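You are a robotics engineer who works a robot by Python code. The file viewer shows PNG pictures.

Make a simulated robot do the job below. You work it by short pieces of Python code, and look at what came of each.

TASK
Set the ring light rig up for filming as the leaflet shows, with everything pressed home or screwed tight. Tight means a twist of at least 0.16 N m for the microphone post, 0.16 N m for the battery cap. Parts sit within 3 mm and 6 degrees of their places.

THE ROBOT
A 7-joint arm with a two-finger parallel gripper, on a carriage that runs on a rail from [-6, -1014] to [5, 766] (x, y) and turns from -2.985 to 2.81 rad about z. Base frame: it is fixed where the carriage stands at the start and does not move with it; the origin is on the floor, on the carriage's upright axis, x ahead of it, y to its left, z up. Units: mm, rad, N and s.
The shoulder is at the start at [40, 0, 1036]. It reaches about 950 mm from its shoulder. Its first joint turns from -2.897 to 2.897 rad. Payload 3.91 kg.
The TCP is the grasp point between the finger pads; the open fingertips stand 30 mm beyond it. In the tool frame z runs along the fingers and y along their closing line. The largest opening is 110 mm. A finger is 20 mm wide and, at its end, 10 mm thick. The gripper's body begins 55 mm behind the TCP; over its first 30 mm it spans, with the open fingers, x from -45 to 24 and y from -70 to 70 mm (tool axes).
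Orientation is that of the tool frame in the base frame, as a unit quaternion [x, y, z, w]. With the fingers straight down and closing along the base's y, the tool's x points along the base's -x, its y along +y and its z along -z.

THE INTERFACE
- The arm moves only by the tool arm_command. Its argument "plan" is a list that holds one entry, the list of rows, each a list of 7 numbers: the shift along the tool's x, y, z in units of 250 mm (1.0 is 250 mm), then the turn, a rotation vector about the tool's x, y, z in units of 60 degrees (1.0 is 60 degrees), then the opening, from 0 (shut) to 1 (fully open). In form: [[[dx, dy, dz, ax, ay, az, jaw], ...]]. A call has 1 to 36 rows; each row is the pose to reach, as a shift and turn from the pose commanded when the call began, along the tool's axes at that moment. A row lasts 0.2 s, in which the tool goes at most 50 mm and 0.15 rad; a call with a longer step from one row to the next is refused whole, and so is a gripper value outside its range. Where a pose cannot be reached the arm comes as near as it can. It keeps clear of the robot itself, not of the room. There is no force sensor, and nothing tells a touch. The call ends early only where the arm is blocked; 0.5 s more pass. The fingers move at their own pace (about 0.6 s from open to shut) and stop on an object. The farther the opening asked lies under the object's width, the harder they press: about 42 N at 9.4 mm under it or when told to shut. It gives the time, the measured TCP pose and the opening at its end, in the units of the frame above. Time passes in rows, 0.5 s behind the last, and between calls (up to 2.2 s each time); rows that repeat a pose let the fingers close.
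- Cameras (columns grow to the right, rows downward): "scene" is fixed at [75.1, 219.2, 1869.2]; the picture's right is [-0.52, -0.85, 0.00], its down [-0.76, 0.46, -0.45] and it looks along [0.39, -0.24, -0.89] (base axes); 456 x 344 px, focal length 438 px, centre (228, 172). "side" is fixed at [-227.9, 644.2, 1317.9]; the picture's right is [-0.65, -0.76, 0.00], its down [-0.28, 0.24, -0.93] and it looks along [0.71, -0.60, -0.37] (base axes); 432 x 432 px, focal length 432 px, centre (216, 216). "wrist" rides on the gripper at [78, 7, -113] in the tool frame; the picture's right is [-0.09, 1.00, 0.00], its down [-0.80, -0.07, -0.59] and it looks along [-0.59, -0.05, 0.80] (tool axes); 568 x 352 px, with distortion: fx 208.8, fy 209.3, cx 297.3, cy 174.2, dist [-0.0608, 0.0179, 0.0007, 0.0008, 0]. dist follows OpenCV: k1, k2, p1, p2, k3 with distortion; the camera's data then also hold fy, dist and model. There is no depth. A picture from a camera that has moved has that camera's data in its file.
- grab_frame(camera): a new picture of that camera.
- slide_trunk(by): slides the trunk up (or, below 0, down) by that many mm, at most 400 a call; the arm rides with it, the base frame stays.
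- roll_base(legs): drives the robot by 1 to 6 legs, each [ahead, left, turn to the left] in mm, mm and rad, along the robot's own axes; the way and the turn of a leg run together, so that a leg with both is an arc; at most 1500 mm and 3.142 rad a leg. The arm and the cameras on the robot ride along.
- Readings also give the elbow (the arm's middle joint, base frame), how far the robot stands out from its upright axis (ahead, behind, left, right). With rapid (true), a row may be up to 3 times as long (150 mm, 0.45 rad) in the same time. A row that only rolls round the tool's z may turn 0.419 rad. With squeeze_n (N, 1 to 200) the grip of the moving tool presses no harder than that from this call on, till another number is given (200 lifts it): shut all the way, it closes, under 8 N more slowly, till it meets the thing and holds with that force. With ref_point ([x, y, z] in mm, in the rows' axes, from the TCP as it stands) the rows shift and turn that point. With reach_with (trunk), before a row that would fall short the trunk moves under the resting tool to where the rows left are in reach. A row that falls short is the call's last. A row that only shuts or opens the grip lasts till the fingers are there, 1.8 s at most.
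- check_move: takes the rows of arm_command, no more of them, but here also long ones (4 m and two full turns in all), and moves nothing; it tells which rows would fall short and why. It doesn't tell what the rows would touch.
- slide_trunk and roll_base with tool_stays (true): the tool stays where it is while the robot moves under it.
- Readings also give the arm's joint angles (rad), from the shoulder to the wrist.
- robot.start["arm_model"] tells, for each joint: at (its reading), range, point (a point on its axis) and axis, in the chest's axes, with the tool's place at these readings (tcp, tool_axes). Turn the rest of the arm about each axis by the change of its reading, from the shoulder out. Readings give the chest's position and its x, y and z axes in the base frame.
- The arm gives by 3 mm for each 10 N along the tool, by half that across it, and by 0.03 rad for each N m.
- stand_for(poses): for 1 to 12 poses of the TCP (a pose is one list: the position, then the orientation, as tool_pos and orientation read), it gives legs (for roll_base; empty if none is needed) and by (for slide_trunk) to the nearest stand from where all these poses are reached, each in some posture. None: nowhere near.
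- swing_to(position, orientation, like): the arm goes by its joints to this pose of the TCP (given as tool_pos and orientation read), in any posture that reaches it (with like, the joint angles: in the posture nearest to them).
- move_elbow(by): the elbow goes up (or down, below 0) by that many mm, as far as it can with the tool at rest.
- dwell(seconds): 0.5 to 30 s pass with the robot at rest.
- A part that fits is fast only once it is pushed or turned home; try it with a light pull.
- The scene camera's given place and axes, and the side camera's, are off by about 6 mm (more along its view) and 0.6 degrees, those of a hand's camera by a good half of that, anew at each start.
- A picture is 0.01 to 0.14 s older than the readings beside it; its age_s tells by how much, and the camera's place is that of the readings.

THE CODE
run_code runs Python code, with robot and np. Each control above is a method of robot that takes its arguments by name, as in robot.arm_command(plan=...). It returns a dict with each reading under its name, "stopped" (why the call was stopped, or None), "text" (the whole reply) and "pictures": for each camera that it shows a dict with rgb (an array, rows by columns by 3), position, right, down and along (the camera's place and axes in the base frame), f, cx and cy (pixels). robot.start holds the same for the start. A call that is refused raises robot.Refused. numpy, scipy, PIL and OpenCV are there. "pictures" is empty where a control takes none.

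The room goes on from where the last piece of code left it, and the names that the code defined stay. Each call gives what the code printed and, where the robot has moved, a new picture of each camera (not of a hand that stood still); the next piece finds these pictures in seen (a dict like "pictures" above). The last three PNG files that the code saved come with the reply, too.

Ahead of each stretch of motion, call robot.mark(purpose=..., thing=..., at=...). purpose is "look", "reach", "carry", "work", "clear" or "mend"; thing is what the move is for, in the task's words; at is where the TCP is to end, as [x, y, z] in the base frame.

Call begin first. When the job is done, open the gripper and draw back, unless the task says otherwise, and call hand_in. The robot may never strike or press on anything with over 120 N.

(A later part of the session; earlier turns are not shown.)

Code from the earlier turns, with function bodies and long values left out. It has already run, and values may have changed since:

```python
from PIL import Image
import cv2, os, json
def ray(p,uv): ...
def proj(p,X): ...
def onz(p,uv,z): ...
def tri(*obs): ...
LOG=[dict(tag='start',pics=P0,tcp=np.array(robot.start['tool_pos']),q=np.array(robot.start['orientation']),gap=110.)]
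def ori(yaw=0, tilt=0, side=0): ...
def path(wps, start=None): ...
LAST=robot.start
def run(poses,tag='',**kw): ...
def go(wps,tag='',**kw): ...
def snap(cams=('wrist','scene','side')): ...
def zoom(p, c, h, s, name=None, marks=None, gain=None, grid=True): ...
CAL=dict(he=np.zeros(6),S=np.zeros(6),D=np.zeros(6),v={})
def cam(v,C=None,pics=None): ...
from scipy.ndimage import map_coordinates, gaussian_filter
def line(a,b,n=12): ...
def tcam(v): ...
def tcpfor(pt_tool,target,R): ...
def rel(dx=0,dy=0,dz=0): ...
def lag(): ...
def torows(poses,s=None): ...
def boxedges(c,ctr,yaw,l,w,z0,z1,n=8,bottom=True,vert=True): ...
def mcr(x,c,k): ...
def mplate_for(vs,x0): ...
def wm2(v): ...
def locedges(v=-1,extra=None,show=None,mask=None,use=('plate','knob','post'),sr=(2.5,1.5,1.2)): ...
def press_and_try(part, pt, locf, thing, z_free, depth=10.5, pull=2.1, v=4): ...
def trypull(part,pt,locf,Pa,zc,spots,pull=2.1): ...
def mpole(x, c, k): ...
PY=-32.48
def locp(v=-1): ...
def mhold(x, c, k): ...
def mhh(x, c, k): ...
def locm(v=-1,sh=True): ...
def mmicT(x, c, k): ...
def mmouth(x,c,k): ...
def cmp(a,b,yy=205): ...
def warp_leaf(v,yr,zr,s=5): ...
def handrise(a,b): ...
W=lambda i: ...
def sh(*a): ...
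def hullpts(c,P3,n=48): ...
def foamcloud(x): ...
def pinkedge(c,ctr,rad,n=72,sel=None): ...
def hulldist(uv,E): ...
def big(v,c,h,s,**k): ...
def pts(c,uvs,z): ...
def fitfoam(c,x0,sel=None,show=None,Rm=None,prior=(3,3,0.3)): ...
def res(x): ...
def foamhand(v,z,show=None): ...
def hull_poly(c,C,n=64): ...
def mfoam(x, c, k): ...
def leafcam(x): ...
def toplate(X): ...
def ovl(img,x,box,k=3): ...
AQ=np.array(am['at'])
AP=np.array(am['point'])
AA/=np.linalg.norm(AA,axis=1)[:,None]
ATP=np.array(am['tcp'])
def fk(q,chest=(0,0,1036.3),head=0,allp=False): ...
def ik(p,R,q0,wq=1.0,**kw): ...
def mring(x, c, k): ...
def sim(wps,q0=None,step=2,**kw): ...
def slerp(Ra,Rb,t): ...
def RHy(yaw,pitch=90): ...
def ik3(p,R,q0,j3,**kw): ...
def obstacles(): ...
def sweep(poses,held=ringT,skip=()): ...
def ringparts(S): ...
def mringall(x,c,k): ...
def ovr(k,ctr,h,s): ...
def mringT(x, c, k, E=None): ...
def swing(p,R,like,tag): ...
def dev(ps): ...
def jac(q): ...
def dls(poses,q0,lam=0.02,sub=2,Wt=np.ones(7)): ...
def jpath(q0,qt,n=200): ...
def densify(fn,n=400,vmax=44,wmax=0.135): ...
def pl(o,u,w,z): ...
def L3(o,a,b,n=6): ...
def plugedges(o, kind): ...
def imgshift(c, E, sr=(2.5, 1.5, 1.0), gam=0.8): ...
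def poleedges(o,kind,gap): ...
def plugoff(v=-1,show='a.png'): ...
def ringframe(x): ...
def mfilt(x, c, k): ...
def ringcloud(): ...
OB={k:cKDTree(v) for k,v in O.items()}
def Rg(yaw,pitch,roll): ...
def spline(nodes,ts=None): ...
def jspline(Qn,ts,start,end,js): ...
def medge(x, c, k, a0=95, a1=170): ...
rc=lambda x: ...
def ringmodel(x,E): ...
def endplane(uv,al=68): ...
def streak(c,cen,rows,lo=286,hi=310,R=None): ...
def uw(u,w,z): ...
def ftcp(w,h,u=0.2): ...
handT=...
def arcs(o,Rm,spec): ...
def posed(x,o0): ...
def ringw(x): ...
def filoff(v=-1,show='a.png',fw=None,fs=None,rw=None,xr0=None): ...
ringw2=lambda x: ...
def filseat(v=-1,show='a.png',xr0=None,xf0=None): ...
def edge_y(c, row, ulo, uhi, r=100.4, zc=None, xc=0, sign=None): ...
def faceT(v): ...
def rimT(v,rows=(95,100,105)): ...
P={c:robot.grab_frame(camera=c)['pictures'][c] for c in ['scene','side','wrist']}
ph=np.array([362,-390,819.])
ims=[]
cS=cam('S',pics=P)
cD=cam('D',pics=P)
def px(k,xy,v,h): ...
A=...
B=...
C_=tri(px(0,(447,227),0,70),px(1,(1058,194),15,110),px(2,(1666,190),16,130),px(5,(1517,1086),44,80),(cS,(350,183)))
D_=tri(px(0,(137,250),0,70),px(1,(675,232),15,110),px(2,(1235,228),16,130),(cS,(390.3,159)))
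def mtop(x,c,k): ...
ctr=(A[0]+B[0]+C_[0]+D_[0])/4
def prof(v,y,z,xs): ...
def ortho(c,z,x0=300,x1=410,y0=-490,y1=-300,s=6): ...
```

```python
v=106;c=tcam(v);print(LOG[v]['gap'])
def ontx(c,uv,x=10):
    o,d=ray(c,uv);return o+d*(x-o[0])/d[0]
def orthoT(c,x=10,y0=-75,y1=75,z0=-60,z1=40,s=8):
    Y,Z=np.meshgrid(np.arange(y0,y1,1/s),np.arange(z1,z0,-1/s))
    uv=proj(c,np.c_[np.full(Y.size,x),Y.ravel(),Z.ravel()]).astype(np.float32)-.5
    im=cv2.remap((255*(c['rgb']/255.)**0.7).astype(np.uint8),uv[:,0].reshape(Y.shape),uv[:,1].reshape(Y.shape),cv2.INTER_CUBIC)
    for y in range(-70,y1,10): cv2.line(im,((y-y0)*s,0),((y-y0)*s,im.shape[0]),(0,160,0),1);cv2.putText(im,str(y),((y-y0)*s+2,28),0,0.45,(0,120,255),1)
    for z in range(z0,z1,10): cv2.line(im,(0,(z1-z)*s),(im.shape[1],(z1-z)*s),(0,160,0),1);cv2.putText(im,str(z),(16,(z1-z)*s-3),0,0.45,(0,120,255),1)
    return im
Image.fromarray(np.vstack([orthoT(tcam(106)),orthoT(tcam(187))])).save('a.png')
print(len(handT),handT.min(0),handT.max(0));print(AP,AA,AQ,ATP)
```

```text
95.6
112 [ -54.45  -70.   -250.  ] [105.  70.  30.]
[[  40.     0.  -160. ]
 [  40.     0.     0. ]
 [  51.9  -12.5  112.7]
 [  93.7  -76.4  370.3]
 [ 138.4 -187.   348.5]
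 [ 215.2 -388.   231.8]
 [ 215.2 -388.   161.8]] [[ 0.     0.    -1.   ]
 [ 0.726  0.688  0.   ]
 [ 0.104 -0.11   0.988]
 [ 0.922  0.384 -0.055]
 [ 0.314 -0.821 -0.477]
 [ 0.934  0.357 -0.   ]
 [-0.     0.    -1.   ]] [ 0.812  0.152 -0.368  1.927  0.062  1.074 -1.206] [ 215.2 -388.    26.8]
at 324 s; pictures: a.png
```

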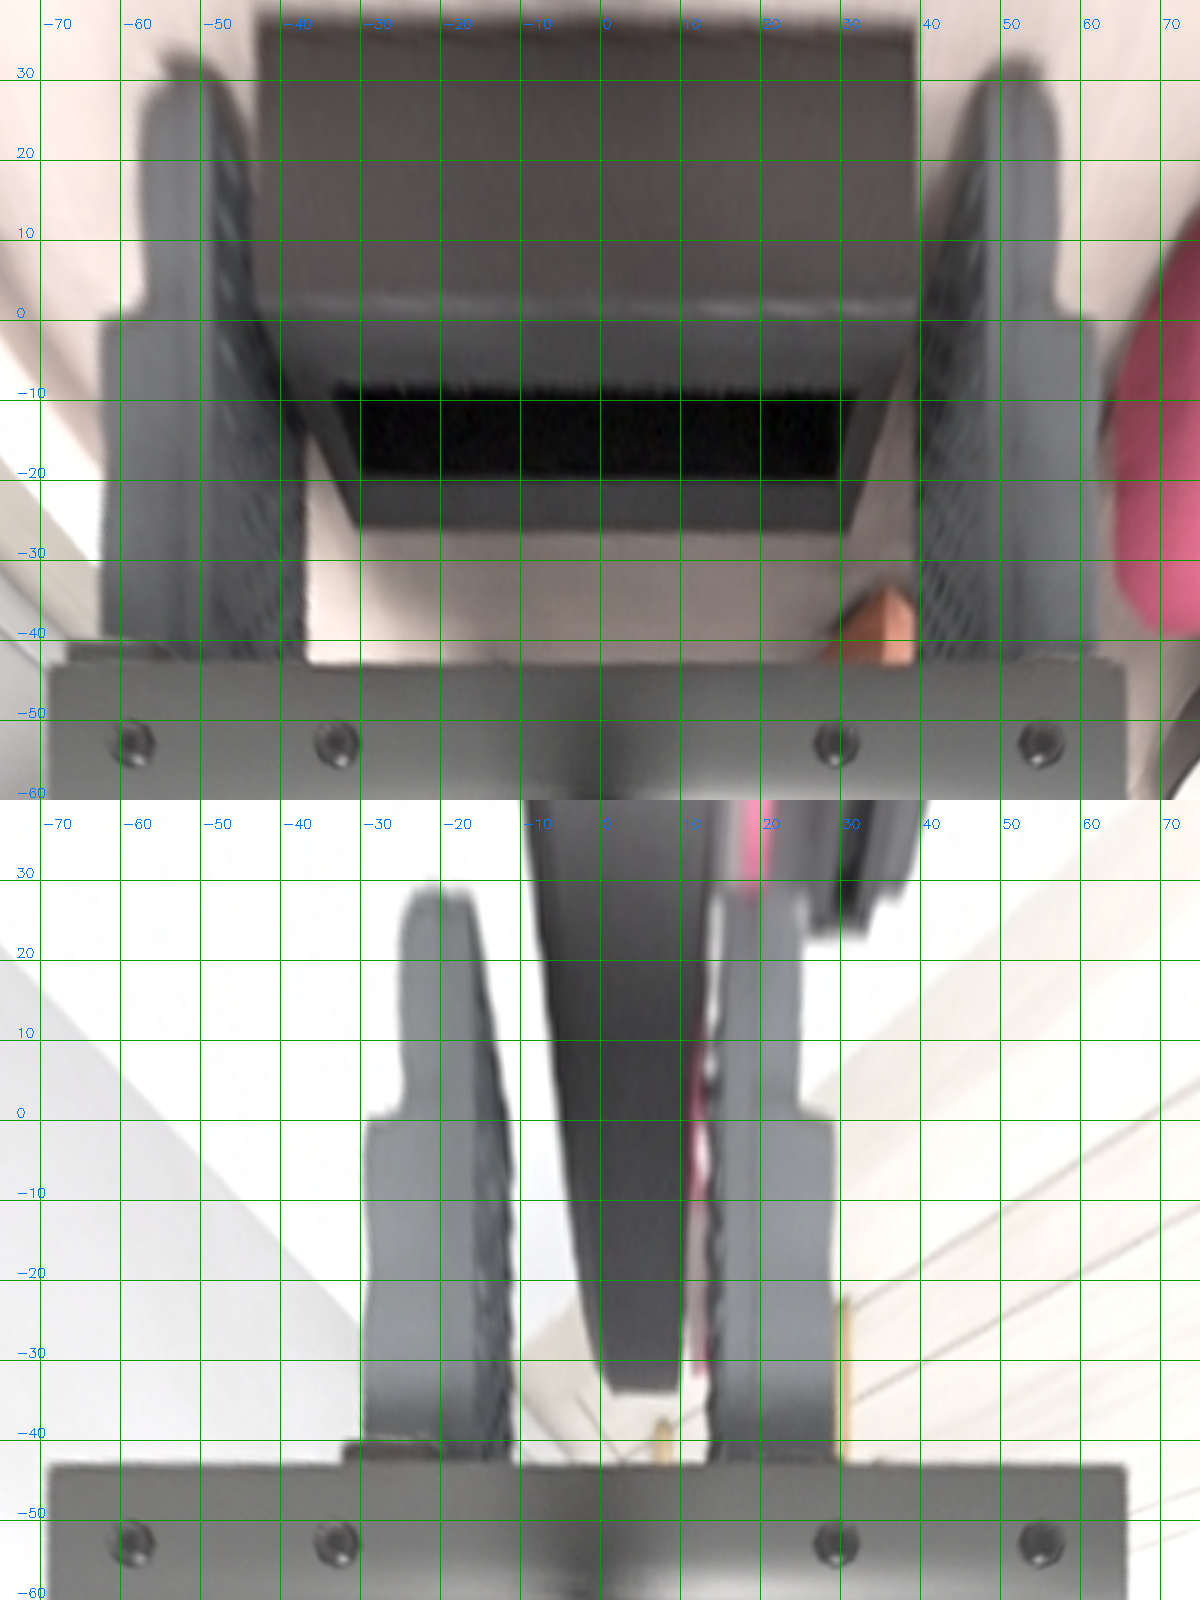

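```python
c44=cam(44);c16=cam(16);c15=cam(15)
print('corner +x,+y',tri((c44,(421.6,151.7)),(cD,(333.0,245.3)),(cS,(333.2,168.6))))
print('corner -x,+y',tri((c16,(227.6,117.2)),(cD,(352.8,251.6)),(cS,(348,186))))
for z in (800,803.2,806): print(z,onz(c44,(421.6,151.7),z),onz(c44,(457.8,26.6),z),onz(c16,(227.6,117.2),z),onz(c16,(51.5,133.3),z))
def boxl(x0,x1,y0,y1,z0,z1):
    cs=[(x0,y0),(x0,y1),(x1,y1),(x1,y0)];o=[]
    for i in range(4):
        a,b=cs[i],cs[(i+1)%4]
        for z in (z0,z1): o.append(line(np.array([*a,z]),np.array([*b,z]),30))
    return np.vstack(o)
L=boxl(327,398,-463.8,-319.3,810.7,818.7);L2=boxl(329,396,-461.8,-321.3,803.2,803.2)
Image.fromarray(np.hstack([zoom(c44,(440,140),30,13,gain=0.6,marks=[proj(c44,L),proj(c44,L2)]),zoom(c44,(465,45),30,13,gain=0.6,marks=[proj(c44,L),proj(c44,L2)])])).save('a.png')
Image.fromarray(np.hstack([zoom(c16,(215,135),30,13,gain=0.6,marks=[proj(c16,L),proj(c16,L2)]),zoom(cD,(350,240),24,16,gain=0.6,marks=[proj(cD,L),proj(cD,L2)])[:780].repeat(1,0) if False else cv2.resize(zoom(cD,(350,240),24,16,gain=0.6,marks=[proj(cD,L),proj(cD,L2)]),(780,780))])).save('b.png')
print(CAL['v'].keys())
for i in range(len(LOG)):
    try: c=cam(i)
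    except Exception as e: continue
    X=np.array([398,-390,810.]);uv=proj(c,X);d=X-np.array(c['position'])
    if 0<uv[0]<568 and 0<uv[1]<352 and d@np.array(c['along'])>0.4*np.linalg.norm(d) and c['position'][0]>400: print(i,uv.round(),round(np.linalg.norm(d)),np.round(c['position']))
```

```text
corner +x,+y (array([ 393.987, -318.822,  800.591]), [2.87, 0.74, 0.61])
corner -x,+y (array([ 328.053, -317.169,  806.44 ]), [1.43, 0.18, 0.34])
800 [ 396.756 -316.546  800.   ] [ 397.498 -465.038  800.   ] [ 330.385 -318.59   800.   ] [ 328.522 -466.586  800.   ]
803.2 [ 398.808 -318.582  803.2  ] [ 399.541 -465.207  803.2  ] [ 329.264 -317.371  803.2  ] [ 327.441 -462.186  803.2  ]
806 [ 400.604 -320.363  806.   ] [ 401.329 -465.354  806.   ] [ 328.283 -316.305  806.   ] [ 326.495 -458.336  806.   ]
dict_keys([0, 1, 2, 3, 4, 6, 7, 8, 10, 11, 12, 13, 15, 18, 19, 20, 21, 22, 23, 24, 25, 26, 27, 28, 29, 30, 31, 32, 33, 34, 35, 37, 38, 39, 41, 42, 44, 45, 46, 47, 48, 49, 50, 51, 52, 53, 54, 56, 57, 59, 60, 61, 63, 64, 65, 66, 67, 70, 71, 72, 76, 77, 78, 79, 80, 81, 82, 83, 84, 85, 86, 87, 88, 89, 90, 91, 92, 93, 94, 95, 96, 97, 98, 99, 100, 101, 102, 103, 105, 108, 109, 110, 111, 112, 113, 118, 119, 120, 121, 122, 123, 128, 129, 130, 131, 132, 133, 138, 139, 140, 141, 142, 143, 145, 146, 147, 148, 150, 151, 154, 159, 160, 161, 162, 163])
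44 [440. 103.] 306 [ 560. -478. 1054.]
45 [509. 148.] 231 [ 558. -480.  950.]
46 [511. 147.] 230 [ 558. -480.  949.]
64 [344. 341.] 646 [436. 235. 968.]
71 [415. 332.] 638 [458. 226. 966.]
85 [215. 337.] 827 [ 589.  389. 1012.]
91 [217. 338.] 828 [ 589.  391. 1009.]
98 [294. 344.] 832 [ 615.  389. 1007.]
118 [ 32. 226.] 714 [ 471.  265. 1084.]
119 [  1. 251.] 695 [ 467.  266. 1029.]
165 [218. 267.] 408 [566. -70. 999.]
166 [206. 298.] 386 [568. -72. 948.]
167 [209. 298.] 385 [564. -71. 947.]
168 [268. 187.] 648 [ 526.   13. 1302.]
169 [211. 279.] 825 [ 462.  354. 1160.]
170 [217. 279.] 818 [ 463.  356. 1138.]
171 [220. 279.] 814 [ 462.  357. 1127.]
172 [225. 279.] 809 [ 461.  356. 1117.]
173 [225. 279.] 808 [ 461.  355. 1116.]
at 324 s; pictures: a.png, b.png
```

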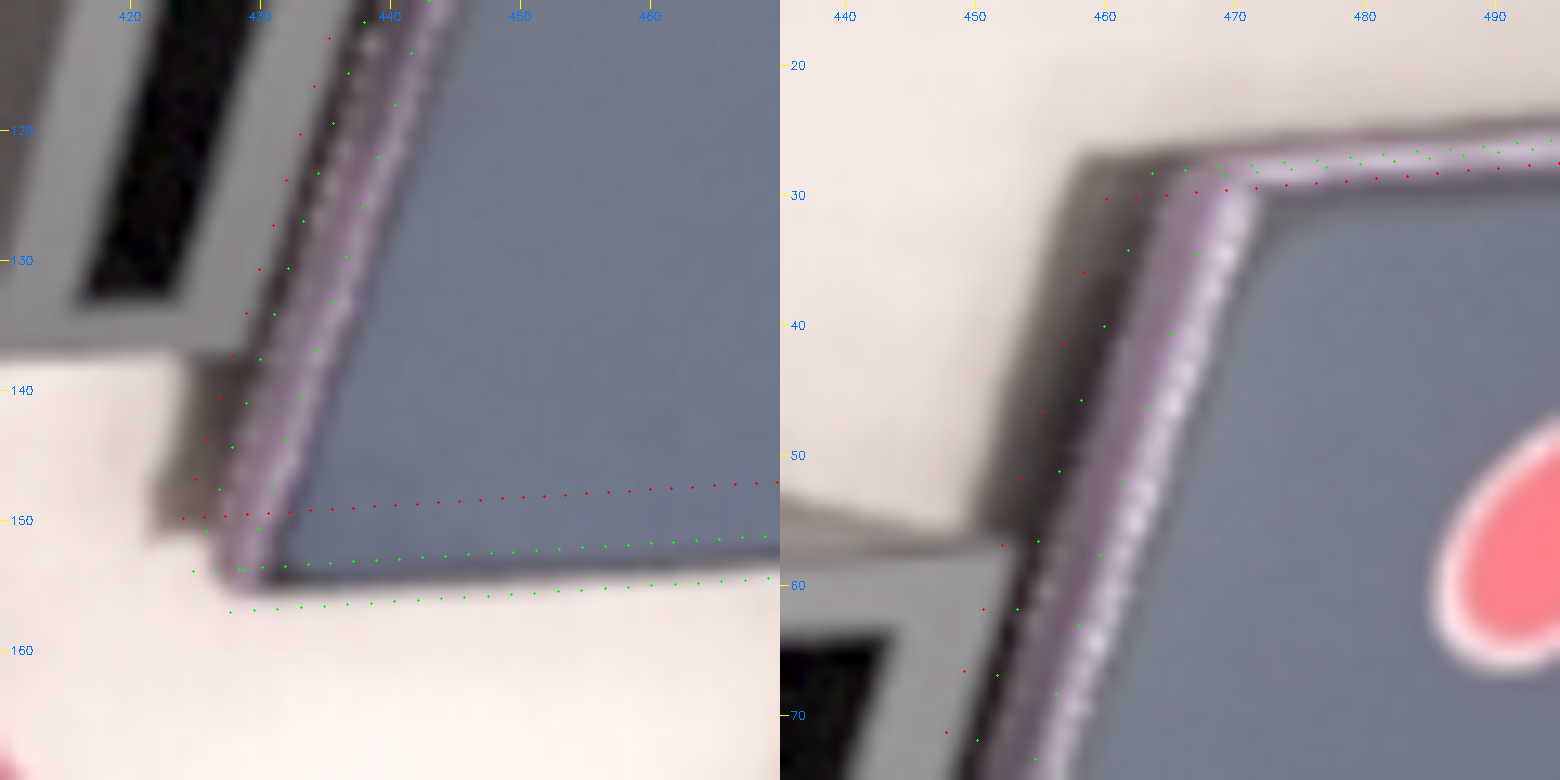

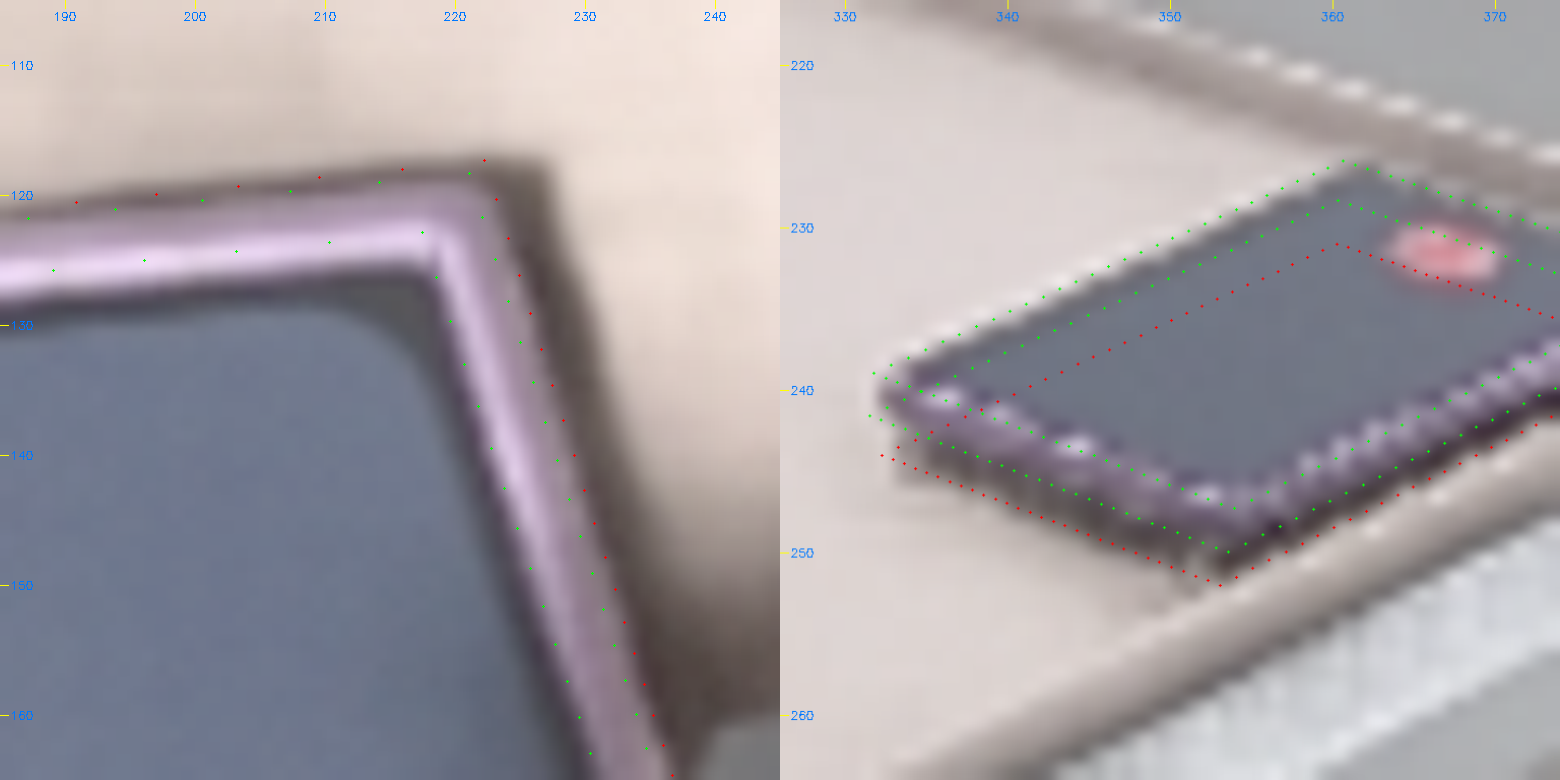

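```python
X=np.array([380,-390,812.])
ims=[cv2.resize(zoom(cam(v),proj(cam(v),X),h,8,gain=0.6),(800,800)) for v,h in ((44,90),(45,120),(166,40),(165,40))]
Image.fromarray(np.vstack([np.hstack(ims[:2]),np.hstack(ims[2:])])).save('a.png')
Image.fromarray(np.hstack([zoom(cam(0),proj(cam(0),X),(50,30),16,gain=0.6)])).save('b.png')
Image.fromarray(zoom(c16,(140,140),(120,50),7,gain=0.8)).save('c.png')
```

```text
at 324 s; pictures: a.png, b.png, c.png
```

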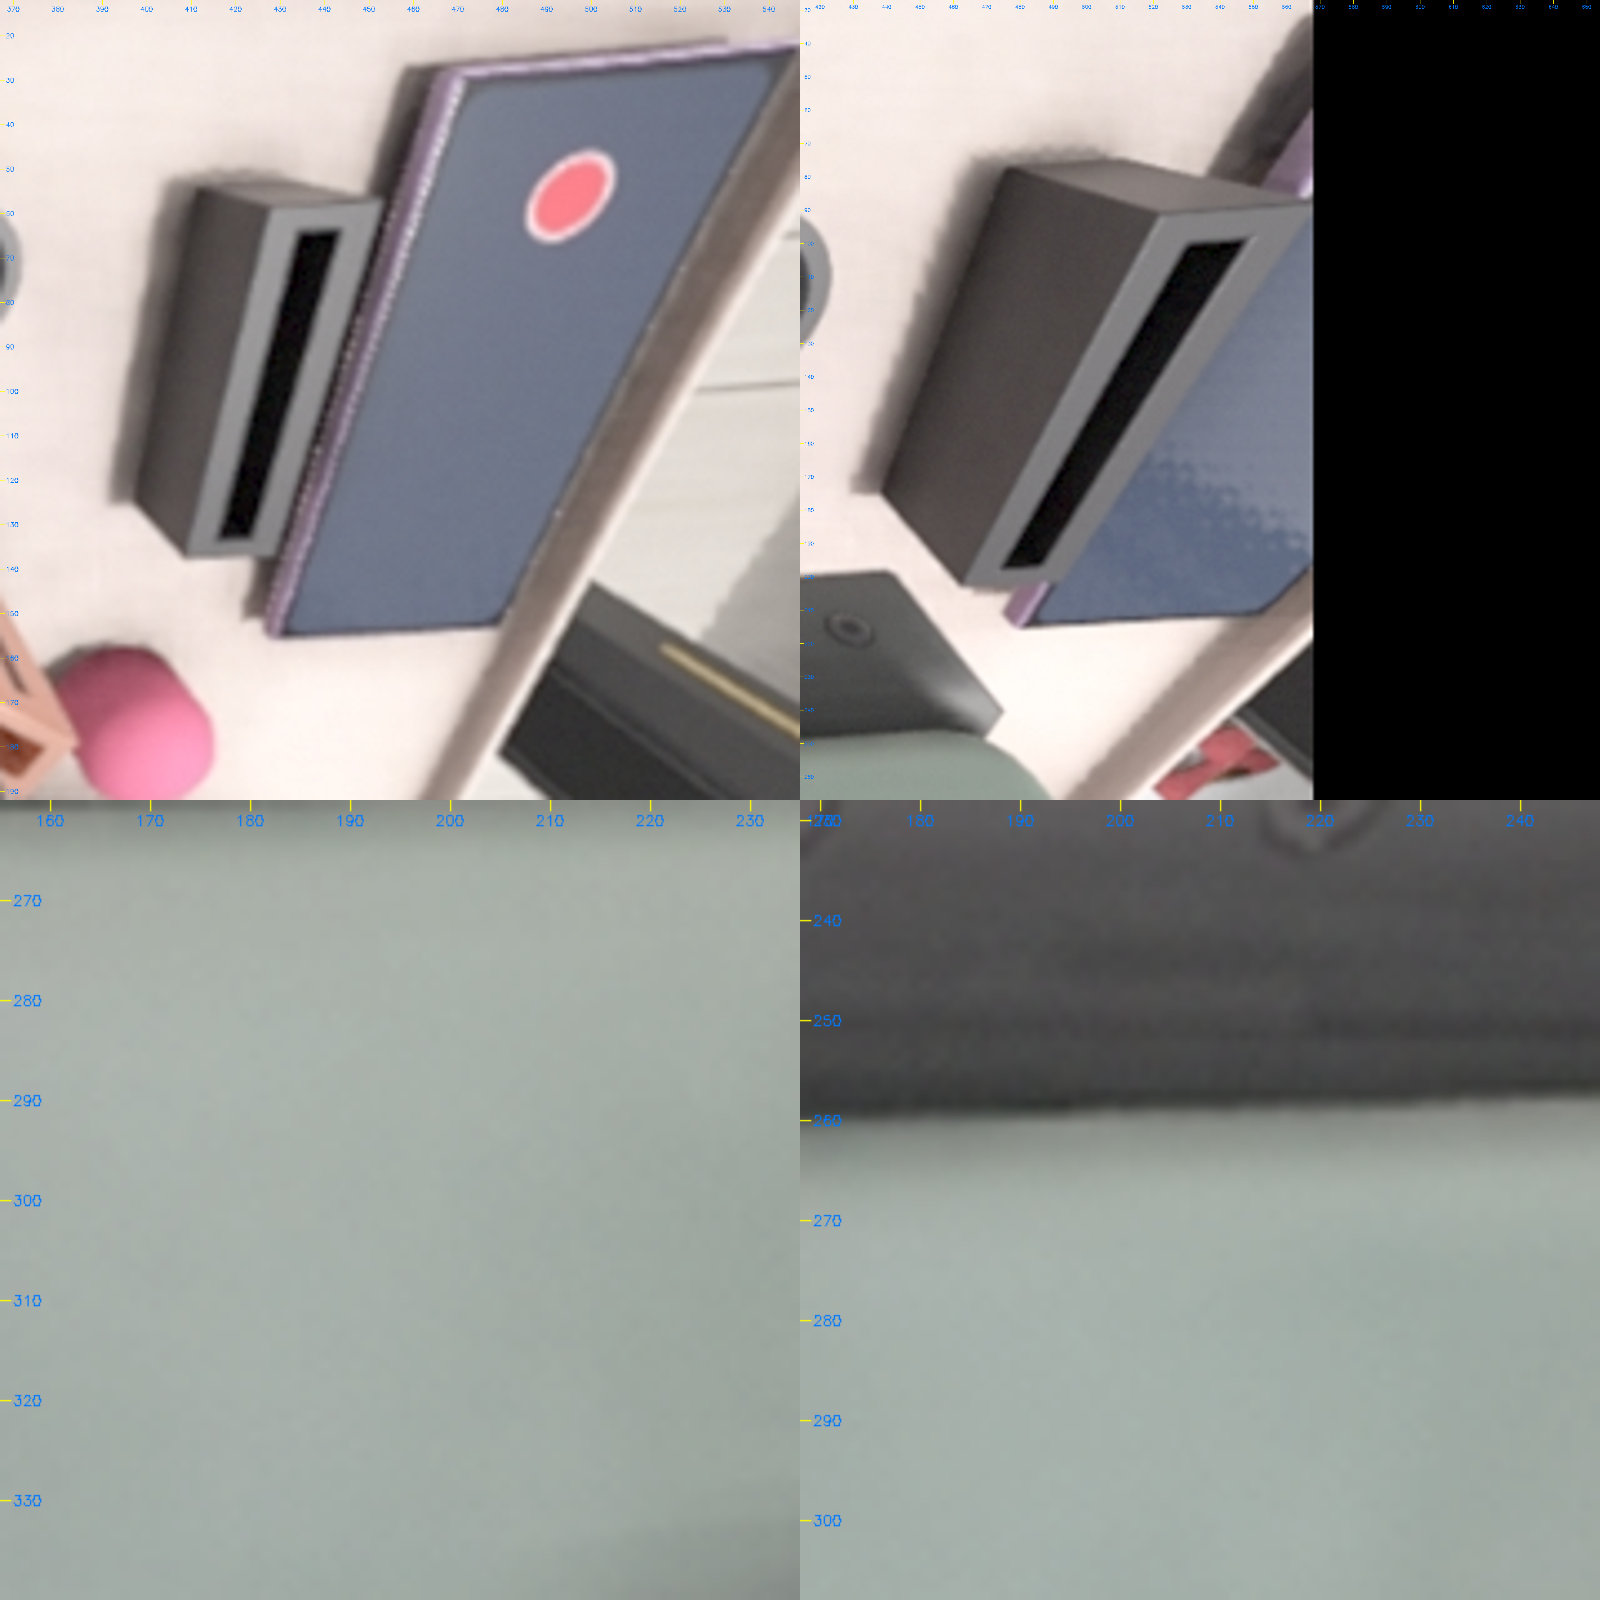

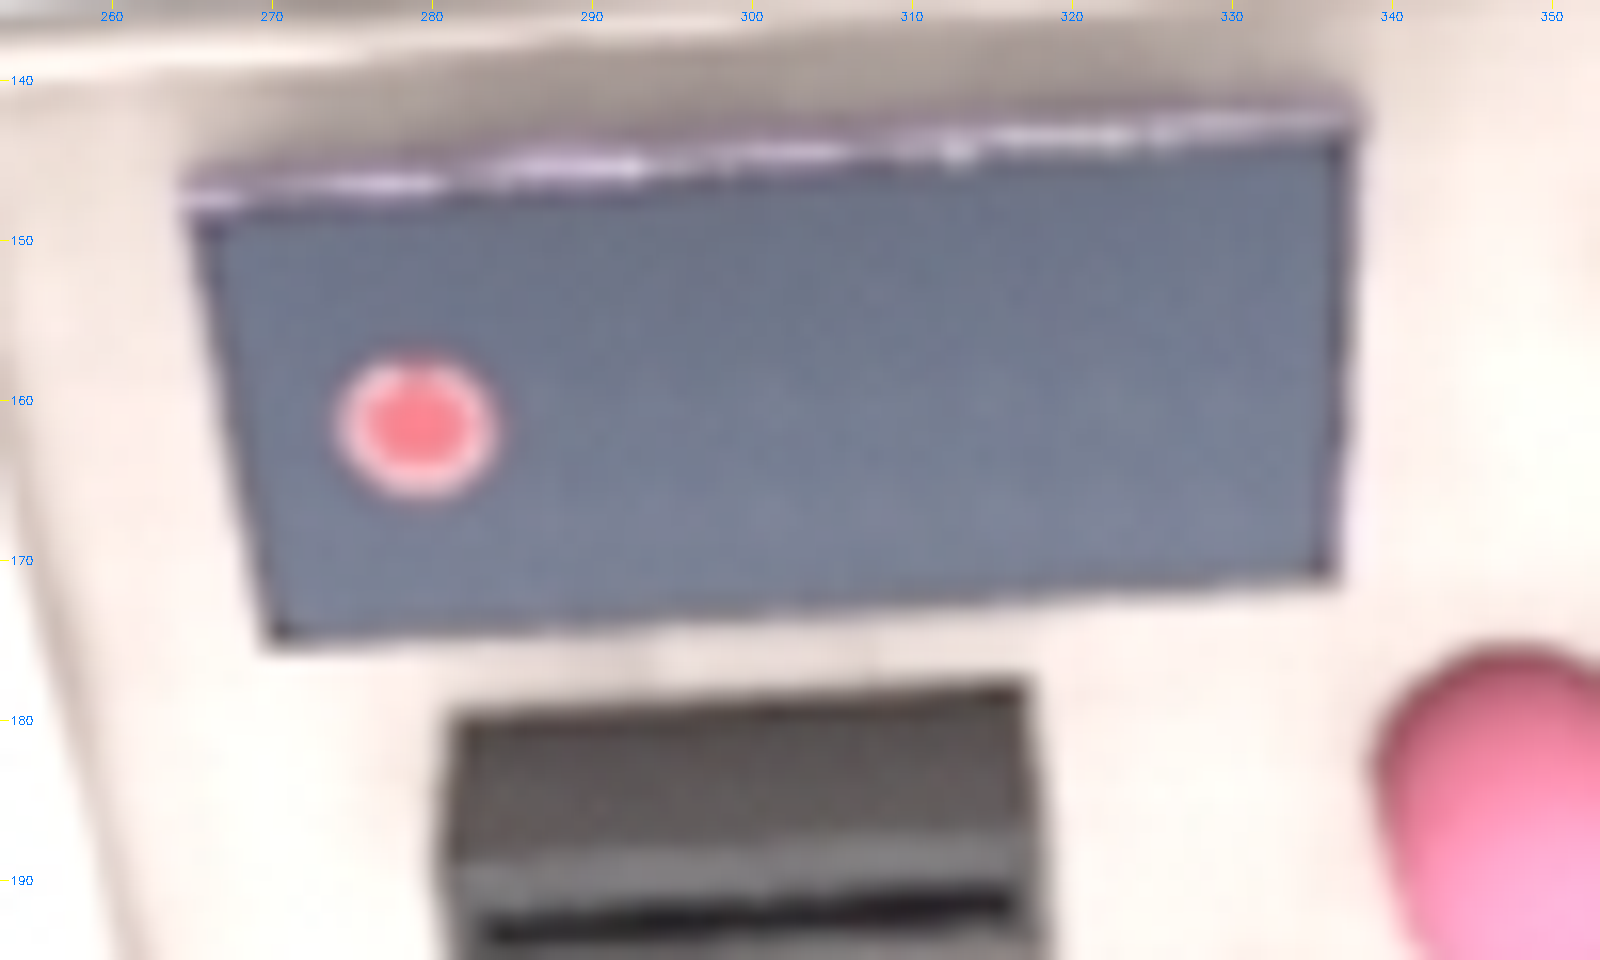

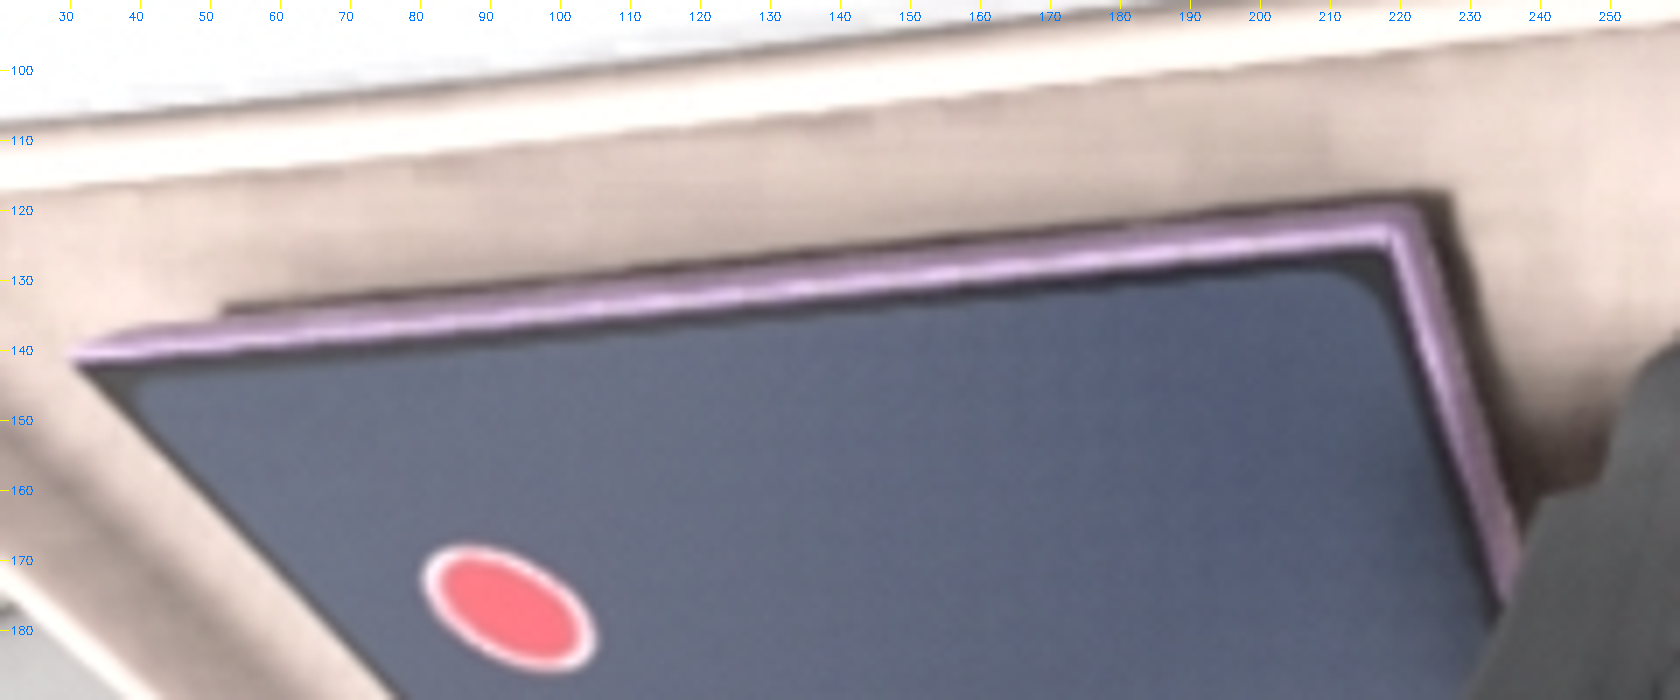

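```python
robot.mark(purpose='work',thing='filter',at=[533.2,218.4,1141.9])
go([dict(p=rel(dz=-4),v=2,hold=1)],'filter press')
print(lag());P=snap()
cD0=cam('D',pics=LOG[187]['pics']);cD1=cam('D',pics=P)
Image.fromarray(np.hstack([zoom(cD0,(130,190),60,7),zoom(cD1,(130,190),60,7)])).save('a.png')
Image.fromarray(np.hstack([zoom(cam(187),(305,130),80,5),zoom(cam(-1),(305,130),80,5)])).save('b.png')
```

```text
[188] filter press t=324.3 tcp=[ 533.8  217.8 1150.5] err=[ 0.588 -0.61   8.567] rerr(deg)=[ 0.691 -0.057 -0.043] gap=29.6 stopped=None J=[-0.974, 0.494, -0.848, 1.347, 0.372, 1.454, -0.848]
[ 0.588 -0.61   8.567]
at 324 s; pictures: scene, wrist, side, a.png, b.png
```

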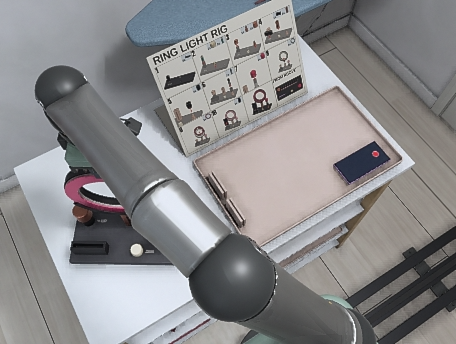

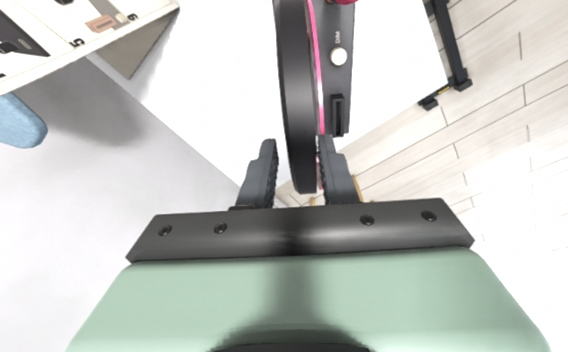

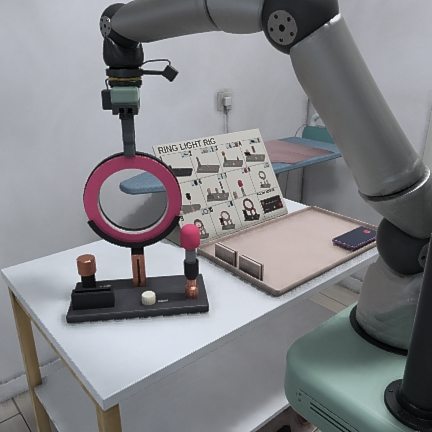

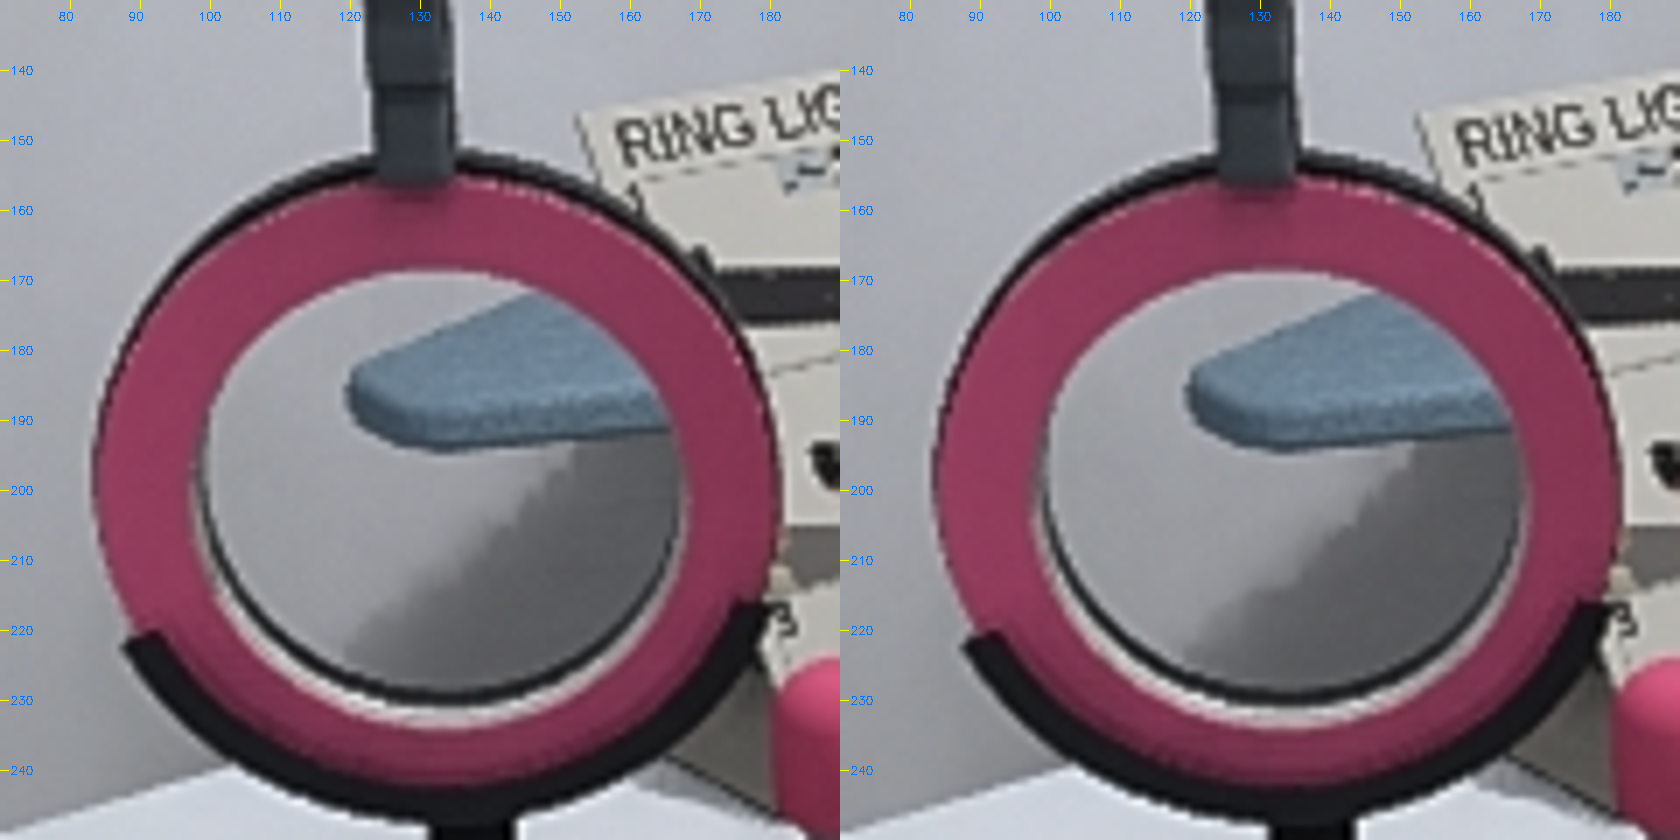

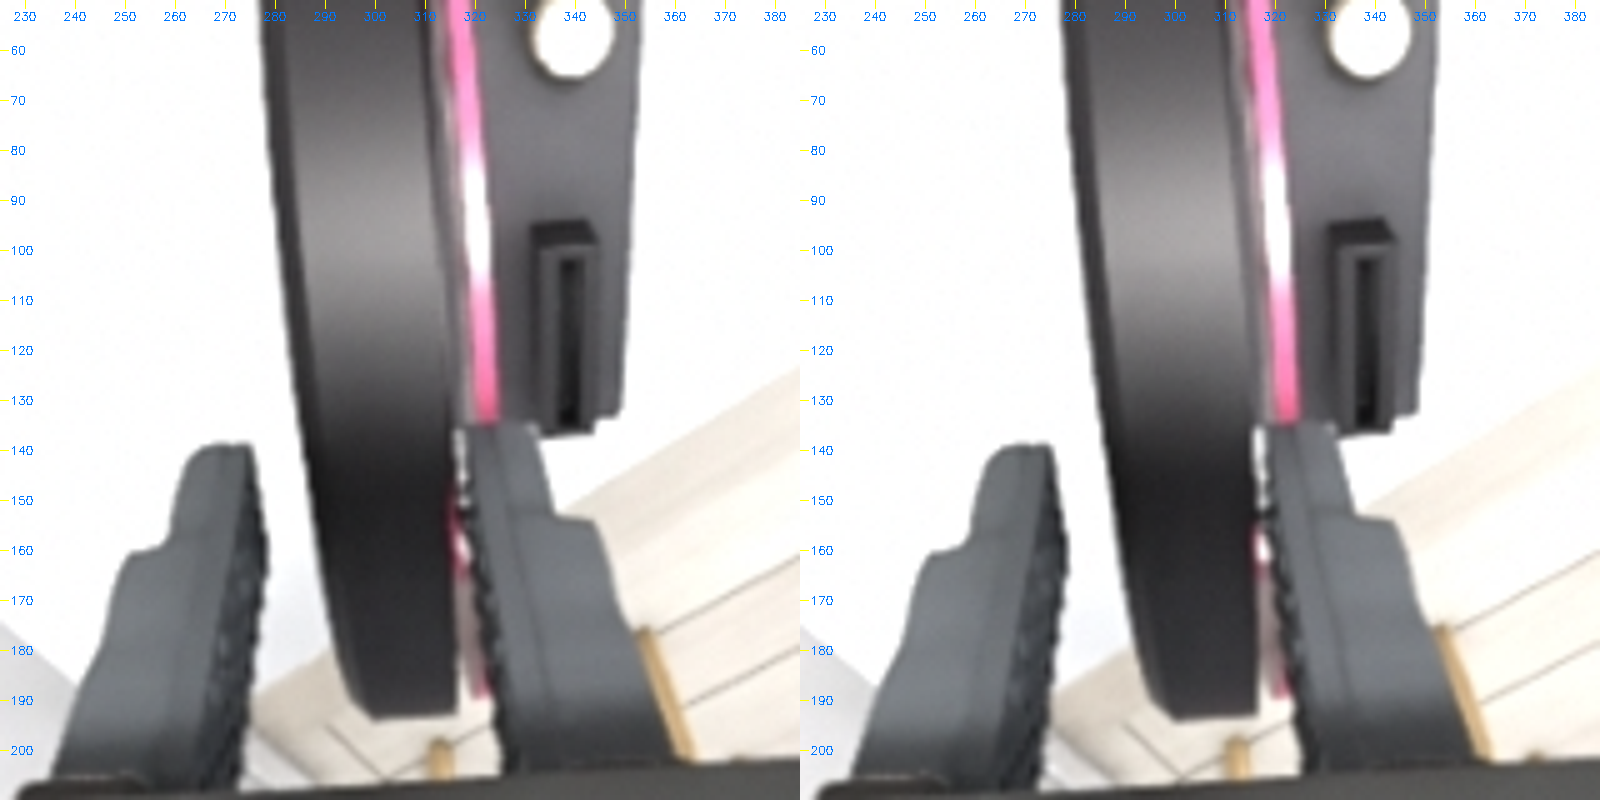

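```python
q0=np.array(LAST['joint_angles'] if 'joint_angles' in LAST else LAST['joint angles']);print(q0)
PHC=np.array([362.4,-391.6,814.7]);PHL,PHW,PHT=144.5,71,8
def plan_phone(th,dgr=88,zlow=805.5):
    Rp=ori(90-0.3,-th);t=np.radians(th)
    zc=30-(814.7-(zlow+10*np.sin(t)))/np.cos(t)
    G=PHC+[0,-PHL/2+dgr,0]
    # contact patch centre on the mid plane
    xe=min(10,(30-zc)/np.tan(t));xm=(xe-10)/2
    g=np.array([xm,0,zc+xm*np.tan(t)])
    pp=tcpfor(g,G,Rp);bt=Rp.inv().apply(PHC+[0,-PHL/2,0]-pp)
    Rq=ori(PY,90-th)
    return pp,Rp,bt,Rq,g
SL=np.array([519.9,335.5,855.2])
for th in (35,45):
    pp,Rp,bt,Rq,g=plan_phone(th);print(th,pp,Rp.apply([0,0,1]),bt,g,'top dir',Rq.apply(Rp.inv().apply([0,1,0])),'screen',Rq.apply(Rp.inv().apply([0,0,1])))
    hov=pp+[0,0,45]
    ps=path([dict(p=rel(dz=50),b=20),dict(p=[450,20,1150],R=ori(70,-10),b=120),dict(p=hov+[0,20,60],R=Rp,b=50),dict(p=hov),dict(p=pp)])
    Q=dls(ps,q0);print(len(ps));print(Q[::3].round(2));print(Q[-1].round(2),np.linalg.norm(fk(Q[-1])[0]-pp))
    pq=tcpfor(bt,SL+[0,0,15],Rq)
    st=dict(p=pp,R=Rp,j=71)
    ps=path([dict(p=pp+[0,0,70],b=40),dict(p=[330,-130,1060],R=ori(45,0),b=150),dict(p=[330,230,1130],R=ori(0,25),b=150),dict(p=pq+[-40,25,60],R=Rq,b=50),dict(p=pq),dict(p=pq-[0,0,45])],start=st)
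    Q2=dls(ps,Q[-1]);print(len(ps));print(Q2[::3].round(2));print(Q2[-1].round(2),np.linalg.norm(fk(Q2[-1])[0]-ps[-1][0]),pq)
```

```text
[-0.974  0.494 -0.848  1.347  0.372  1.454 -0.848]
35 [ 362.465 -363.486  835.81 ] [-0.003 -0.574 -0.819] [70.104 -0.461 74.858] [-1.98   0.    24.384] top dir [0.003 0.004 1.   ] screen [-0.844  0.537  0.   ]
19
[[-0.96  0.48 -0.86  1.26  0.35  1.55 -0.84]
 [-1.01  0.27 -0.93  1.59  0.12  1.44 -1.06]
 [-0.98  0.12 -1.    1.86 -0.12  1.28 -1.24]
 [-0.85  0.14 -1.08  2.06 -0.28  1.01 -1.44]
 [-0.56  0.32 -1.08  2.18 -0.3   0.62 -1.72]
 [-0.16  0.56 -0.92  2.21 -0.28  0.21 -1.9 ]
 [-0.01  0.78 -0.78  2.19 -0.22  0.01 -1.87]]
[-0.01  0.78 -0.78  2.19 -0.22  0.01 -1.87] 7.825356829709853e-05
27
[[-0.05  0.67 -0.83  2.19 -0.25  0.1  -1.9 ]
 [-0.24  0.36 -0.92  2.22 -0.17  0.5  -1.78]
 [-0.52  0.04 -1.01  2.23 -0.18  0.86 -1.37]
 [-0.58 -0.27 -0.76  2.29 -0.19  1.01 -0.77]
 [-0.57 -0.37 -0.35  2.34 -0.16  0.95 -0.12]
 [-0.54 -0.3   0.06  2.27 -0.21  0.87  0.56]
 [-0.5  -0.02  0.41  2.11 -0.66  0.89  1.44]
 [-0.68  0.4   0.41  1.85 -1.12  1.21  2.08]
 [-0.72  0.67  0.3   1.7  -1.29  1.24  2.29]]
[-0.73  0.75  0.28  1.71 -1.33  1.22  2.37] 0.00011176461692956049 [502.339 347.225 970.563]
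45 [ 362.474 -361.708  833.784] [-0.004 -0.707 -0.707] [58.73  -0.461 85.719] [-3.495  0.    23.495] top dir [0.003 0.004 1.   ] screen [-0.844  0.537  0.   ]
19
[[-0.96  0.48 -0.86  1.26  0.35  1.55 -0.84]
 [-1.01  0.27 -0.93  1.59  0.12  1.44 -1.06]
 [-0.99  0.12 -1.    1.86 -0.14  1.28 -1.23]
 [-0.88  0.15 -1.08  2.07 -0.36  1.   -1.36]
 [-0.64  0.36 -1.12  2.22 -0.48  0.58 -1.5 ]
 [-0.35  0.74 -1.1   2.27 -0.56  0.08 -1.49]
 [-0.25  1.01 -1.    2.23 -0.47 -0.12 -1.4 ]]
[-0.25  1.01 -1.    2.23 -0.47 -0.12 -1.4 ] 0.00013482026584660408
27
[[-0.27  0.88 -1.04  2.25 -0.53 -0.03 -1.45]
 [-0.3   0.41 -0.94  2.26 -0.45  0.42 -1.48]
 [-0.43  0.09 -0.92  2.24 -0.28  0.8  -1.34]
 [-0.51 -0.17 -0.82  2.26 -0.15  1.   -1.  ]
 [-0.51 -0.36 -0.42  2.34 -0.14  0.98 -0.32]
 [-0.51 -0.34 -0.01  2.3  -0.15  0.89  0.35]
 [-0.44 -0.1   0.39  2.14 -0.47  0.86  1.19]
 [-0.6   0.35  0.45  1.84 -0.97  1.13  1.94]
 [-0.65  0.63  0.34  1.68 -1.14  1.15  2.15]]
[-0.66  0.71  0.31  1.7  -1.19  1.11  2.24] 0.0001093519986269978 [504.048 346.137 972.341]
at 324 s; pictures: none, as the robot has not moved
```

```python
def armclear(Q,skip=('filter',)):
    out={}
    for k,q in enumerate(Q):
        p,R,Pj=fk(q,allp=True)
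        X=np.vstack([line(Pj[1],Pj[3],12),line(Pj[3],Pj[5],14),line(Pj[5],p+R.apply([0,0,-100]),5)])
        for n,t in OB.items():
            if n in skip: continue
            d=t.query(X)[0].min()-60
            if n not in out or d<out[n][0]: out[n]=(round(d),k)
    return out
TH=38
pp,Rp,bt,Rq,g=plan_phone(TH,80);print(pp,bt,g)
hov=pp+[1.5,0,32]
ps=path([dict(p=rel(dz=55),b=30,v=25),dict(p=[440,0,1130],R=ori(72,-14),j=70,b=140),dict(p=hov+[0,12,70],R=Rp,j=80,b=60),dict(p=hov,v=30)])
Q=dls(ps,q0)
for (p,R,j),q in zip(ps,Q): print(p.round(),round(j),q.round(2),fk(q,allp=True)[2][3].round(),round(np.linalg.svd(jac(q))[1][-1],3))
print(armclear(Q));print(sweep([(p,R) for p,R,j in ps],held=np.zeros((1,3))))
print(robot.check_move(plan=[torows(ps)])['text'])
```

```text
[ 362.467 -370.967  835.297] [60.512 -0.419 73.415] [-2.528  0.    24.163]
[ 533.  218. 1167.] 30 [-0.97  0.49 -0.85  1.3   0.36  1.5  -0.84] [ 177.  150. 1360.] 0.361
[ 529.  210. 1190.] 30 [-0.96  0.47 -0.86  1.26  0.34  1.56 -0.85] [ 175.  143. 1364.] 0.35
[ 513.  170. 1182.] 38 [-0.99  0.4  -0.88  1.38  0.26  1.52 -0.93] [ 159.  126. 1377.] 0.367
[ 496.  132. 1170.] 46 [-1.01  0.33 -0.91  1.5   0.18  1.48 -1.  ] [ 144.  108. 1388.] 0.375
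[ 480.   93. 1158.] 53 [-1.02  0.27 -0.93  1.61  0.09  1.43 -1.06] [ 131.   89. 1396.] 0.372
[ 464.   54. 1145.] 60 [-1.02  0.21 -0.95  1.71  0.01  1.38 -1.12] [ 120.   71. 1403.] 0.361
[ 451.   15. 1130.] 67 [-1.01  0.17 -0.98  1.8  -0.08  1.33 -1.18] [ 112.   55. 1407.] 0.346
[ 438.  -24. 1113.] 71 [-0.99  0.14 -1.    1.88 -0.16  1.26 -1.23] [ 106.   42. 1410.] 0.327
[ 428.  -63. 1095.] 72 [-0.96  0.12 -1.03  1.96 -0.23  1.18 -1.28] [ 103.   34. 1411.] 0.306
[ 419. -101. 1076.] 73 [-0.92  0.13 -1.06  2.02 -0.29  1.09 -1.35] [ 106.   32. 1411.] 0.288
[ 411. -139. 1055.] 74 [-0.86  0.16 -1.09  2.08 -0.32  0.98 -1.42] [ 116.   36. 1409.] 0.277
[ 402. -177. 1035.] 75 [-0.77  0.21 -1.11  2.13 -0.34  0.86 -1.5 ] [ 132.   43. 1404.] 0.276
[ 394. -215. 1014.] 76 [-0.67  0.27 -1.1   2.16 -0.35  0.73 -1.59] [ 154.   48. 1397.] 0.287
[ 386. -254.  994.] 77 [-0.55  0.35 -1.08  2.19 -0.35  0.59 -1.67] [ 182.   48. 1388.] 0.304
[ 378. -292.  973.] 78 [-0.42  0.42 -1.04  2.2  -0.35  0.45 -1.74] [ 211.   40. 1375.] 0.319
[ 370. -330.  953.] 79 [-0.29  0.5  -1.    2.21 -0.36  0.31 -1.79] [ 241.   27. 1360.] 0.327
[ 365. -357.  925.] 80 [-0.19  0.6  -0.96  2.2  -0.36  0.18 -1.81] [ 273.   12. 1339.] 0.336
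[ 364. -366.  897.] 80 [-0.12  0.67 -0.91  2.2  -0.34  0.11 -1.8 ] [ 296.    2. 1319.] 0.347
[ 364. -371.  867.] 80 [-0.08  0.75 -0.87  2.19 -0.32  0.04 -1.78] [ 319.   -7. 1298.] 0.359
{'leaflet': (244, 18), 'mic': (202, 7), 'pole': (307, 0), 'cap': (326, 0), 'ring': (82, 0)}
{'filter': (79, 8), 'leaflet': (213, 18), 'mic': (151, 4), 'pole': (237, 0), 'cap': (259, 0), 'ring': (12, 0), 'table': (34, 18)}
every row is in reach
at 324 s; pictures: scene, wrist, side
```

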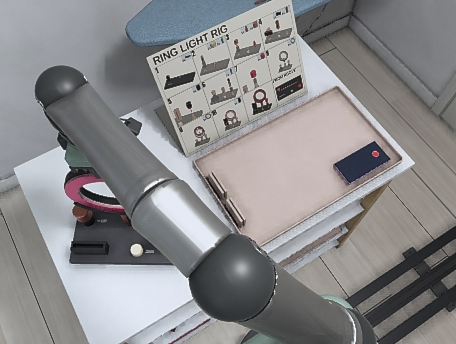

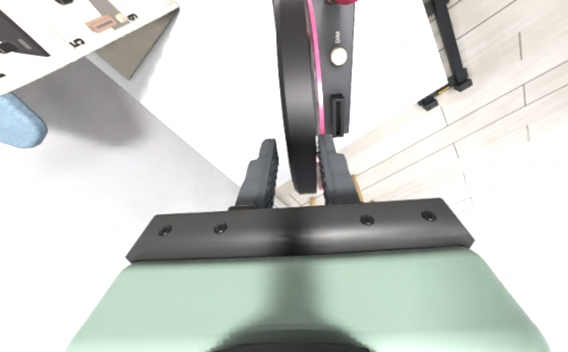

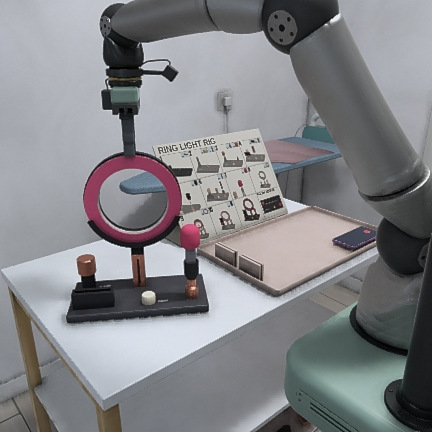

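```python
robot.mark(purpose='clear',thing='filter',at=list(map(float,rel(dz=45))))
go([dict(p=rel(dz=45),v=23)],'off filter');snap();iF=len(LOG)-1
ps=path([dict(p=[440,0,1135],R=ori(72,-14),j=70,b=140),dict(p=hov+[0,12,70],R=Rp,j=80,b=60),dict(p=hov,v=30)])
print(sweep([(p,R) for p,R,j in ps],held=np.zeros((1,3))))
robot.mark(purpose='reach',thing='phone',at=list(map(float,pp)))
run(ps,'phone hover');P=snap()
print(filseat(iF,show='a.png'))
c=cam(-1);L=boxl(327,398,-463.8,-319.3,818.7,818.7)
Image.fromarray(zoom(c,(284,176),(284,176),3,marks=[proj(c,L),proj(c,line(np.array([311.5,-480,817]),np.array([311.5,-300,817]),40))])).save('b.png')
```

```text
[189] off filter t=325.2 tcp=[ 532.4  218.6 1186.3] err=[-0.812  0.19  -0.633] rerr(deg)=[ 0.235 -0.176 -0.3  ] gap=29.6 stopped=None J=[-0.972, 0.497, -0.881, 1.241, 0.374, 1.56, -0.84]
{'filter': (81, 6), 'leaflet': (213, 17), 'mic': (150, 3), 'pole': (245, 1), 'cap': (285, 0), 'ring': (27, 0), 'table': (34, 17)}
[190] phone hover t=329.2 tcp=[ 364.3 -370.3  867.5] err=[0.333 0.667 0.203] rerr(deg)=[-0.048  0.151 -0.009] gap=79.9 stopped=None J=[-0.079, 0.75, -0.869, 2.189, -0.354, 0.045, -1.744]
ring [ 0.294  1.817 -0.421  1.455 -0.167] filter [  0.518 -16.602  -0.126   0.576   0.576]
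filter centre in ring frame (right,back,up) [  0.278 -18.405   0.762]  gap behind it: top,right,left,bottom [5.5, 6.4, 8.7, 8.5]
(array([ 0.294,  1.817, -0.421,  1.455, -0.167]), array([  0.518, -16.602,  -0.126,   0.576,   0.576]))
at 329 s; pictures: scene, wrist, side, a.png, b.png
```

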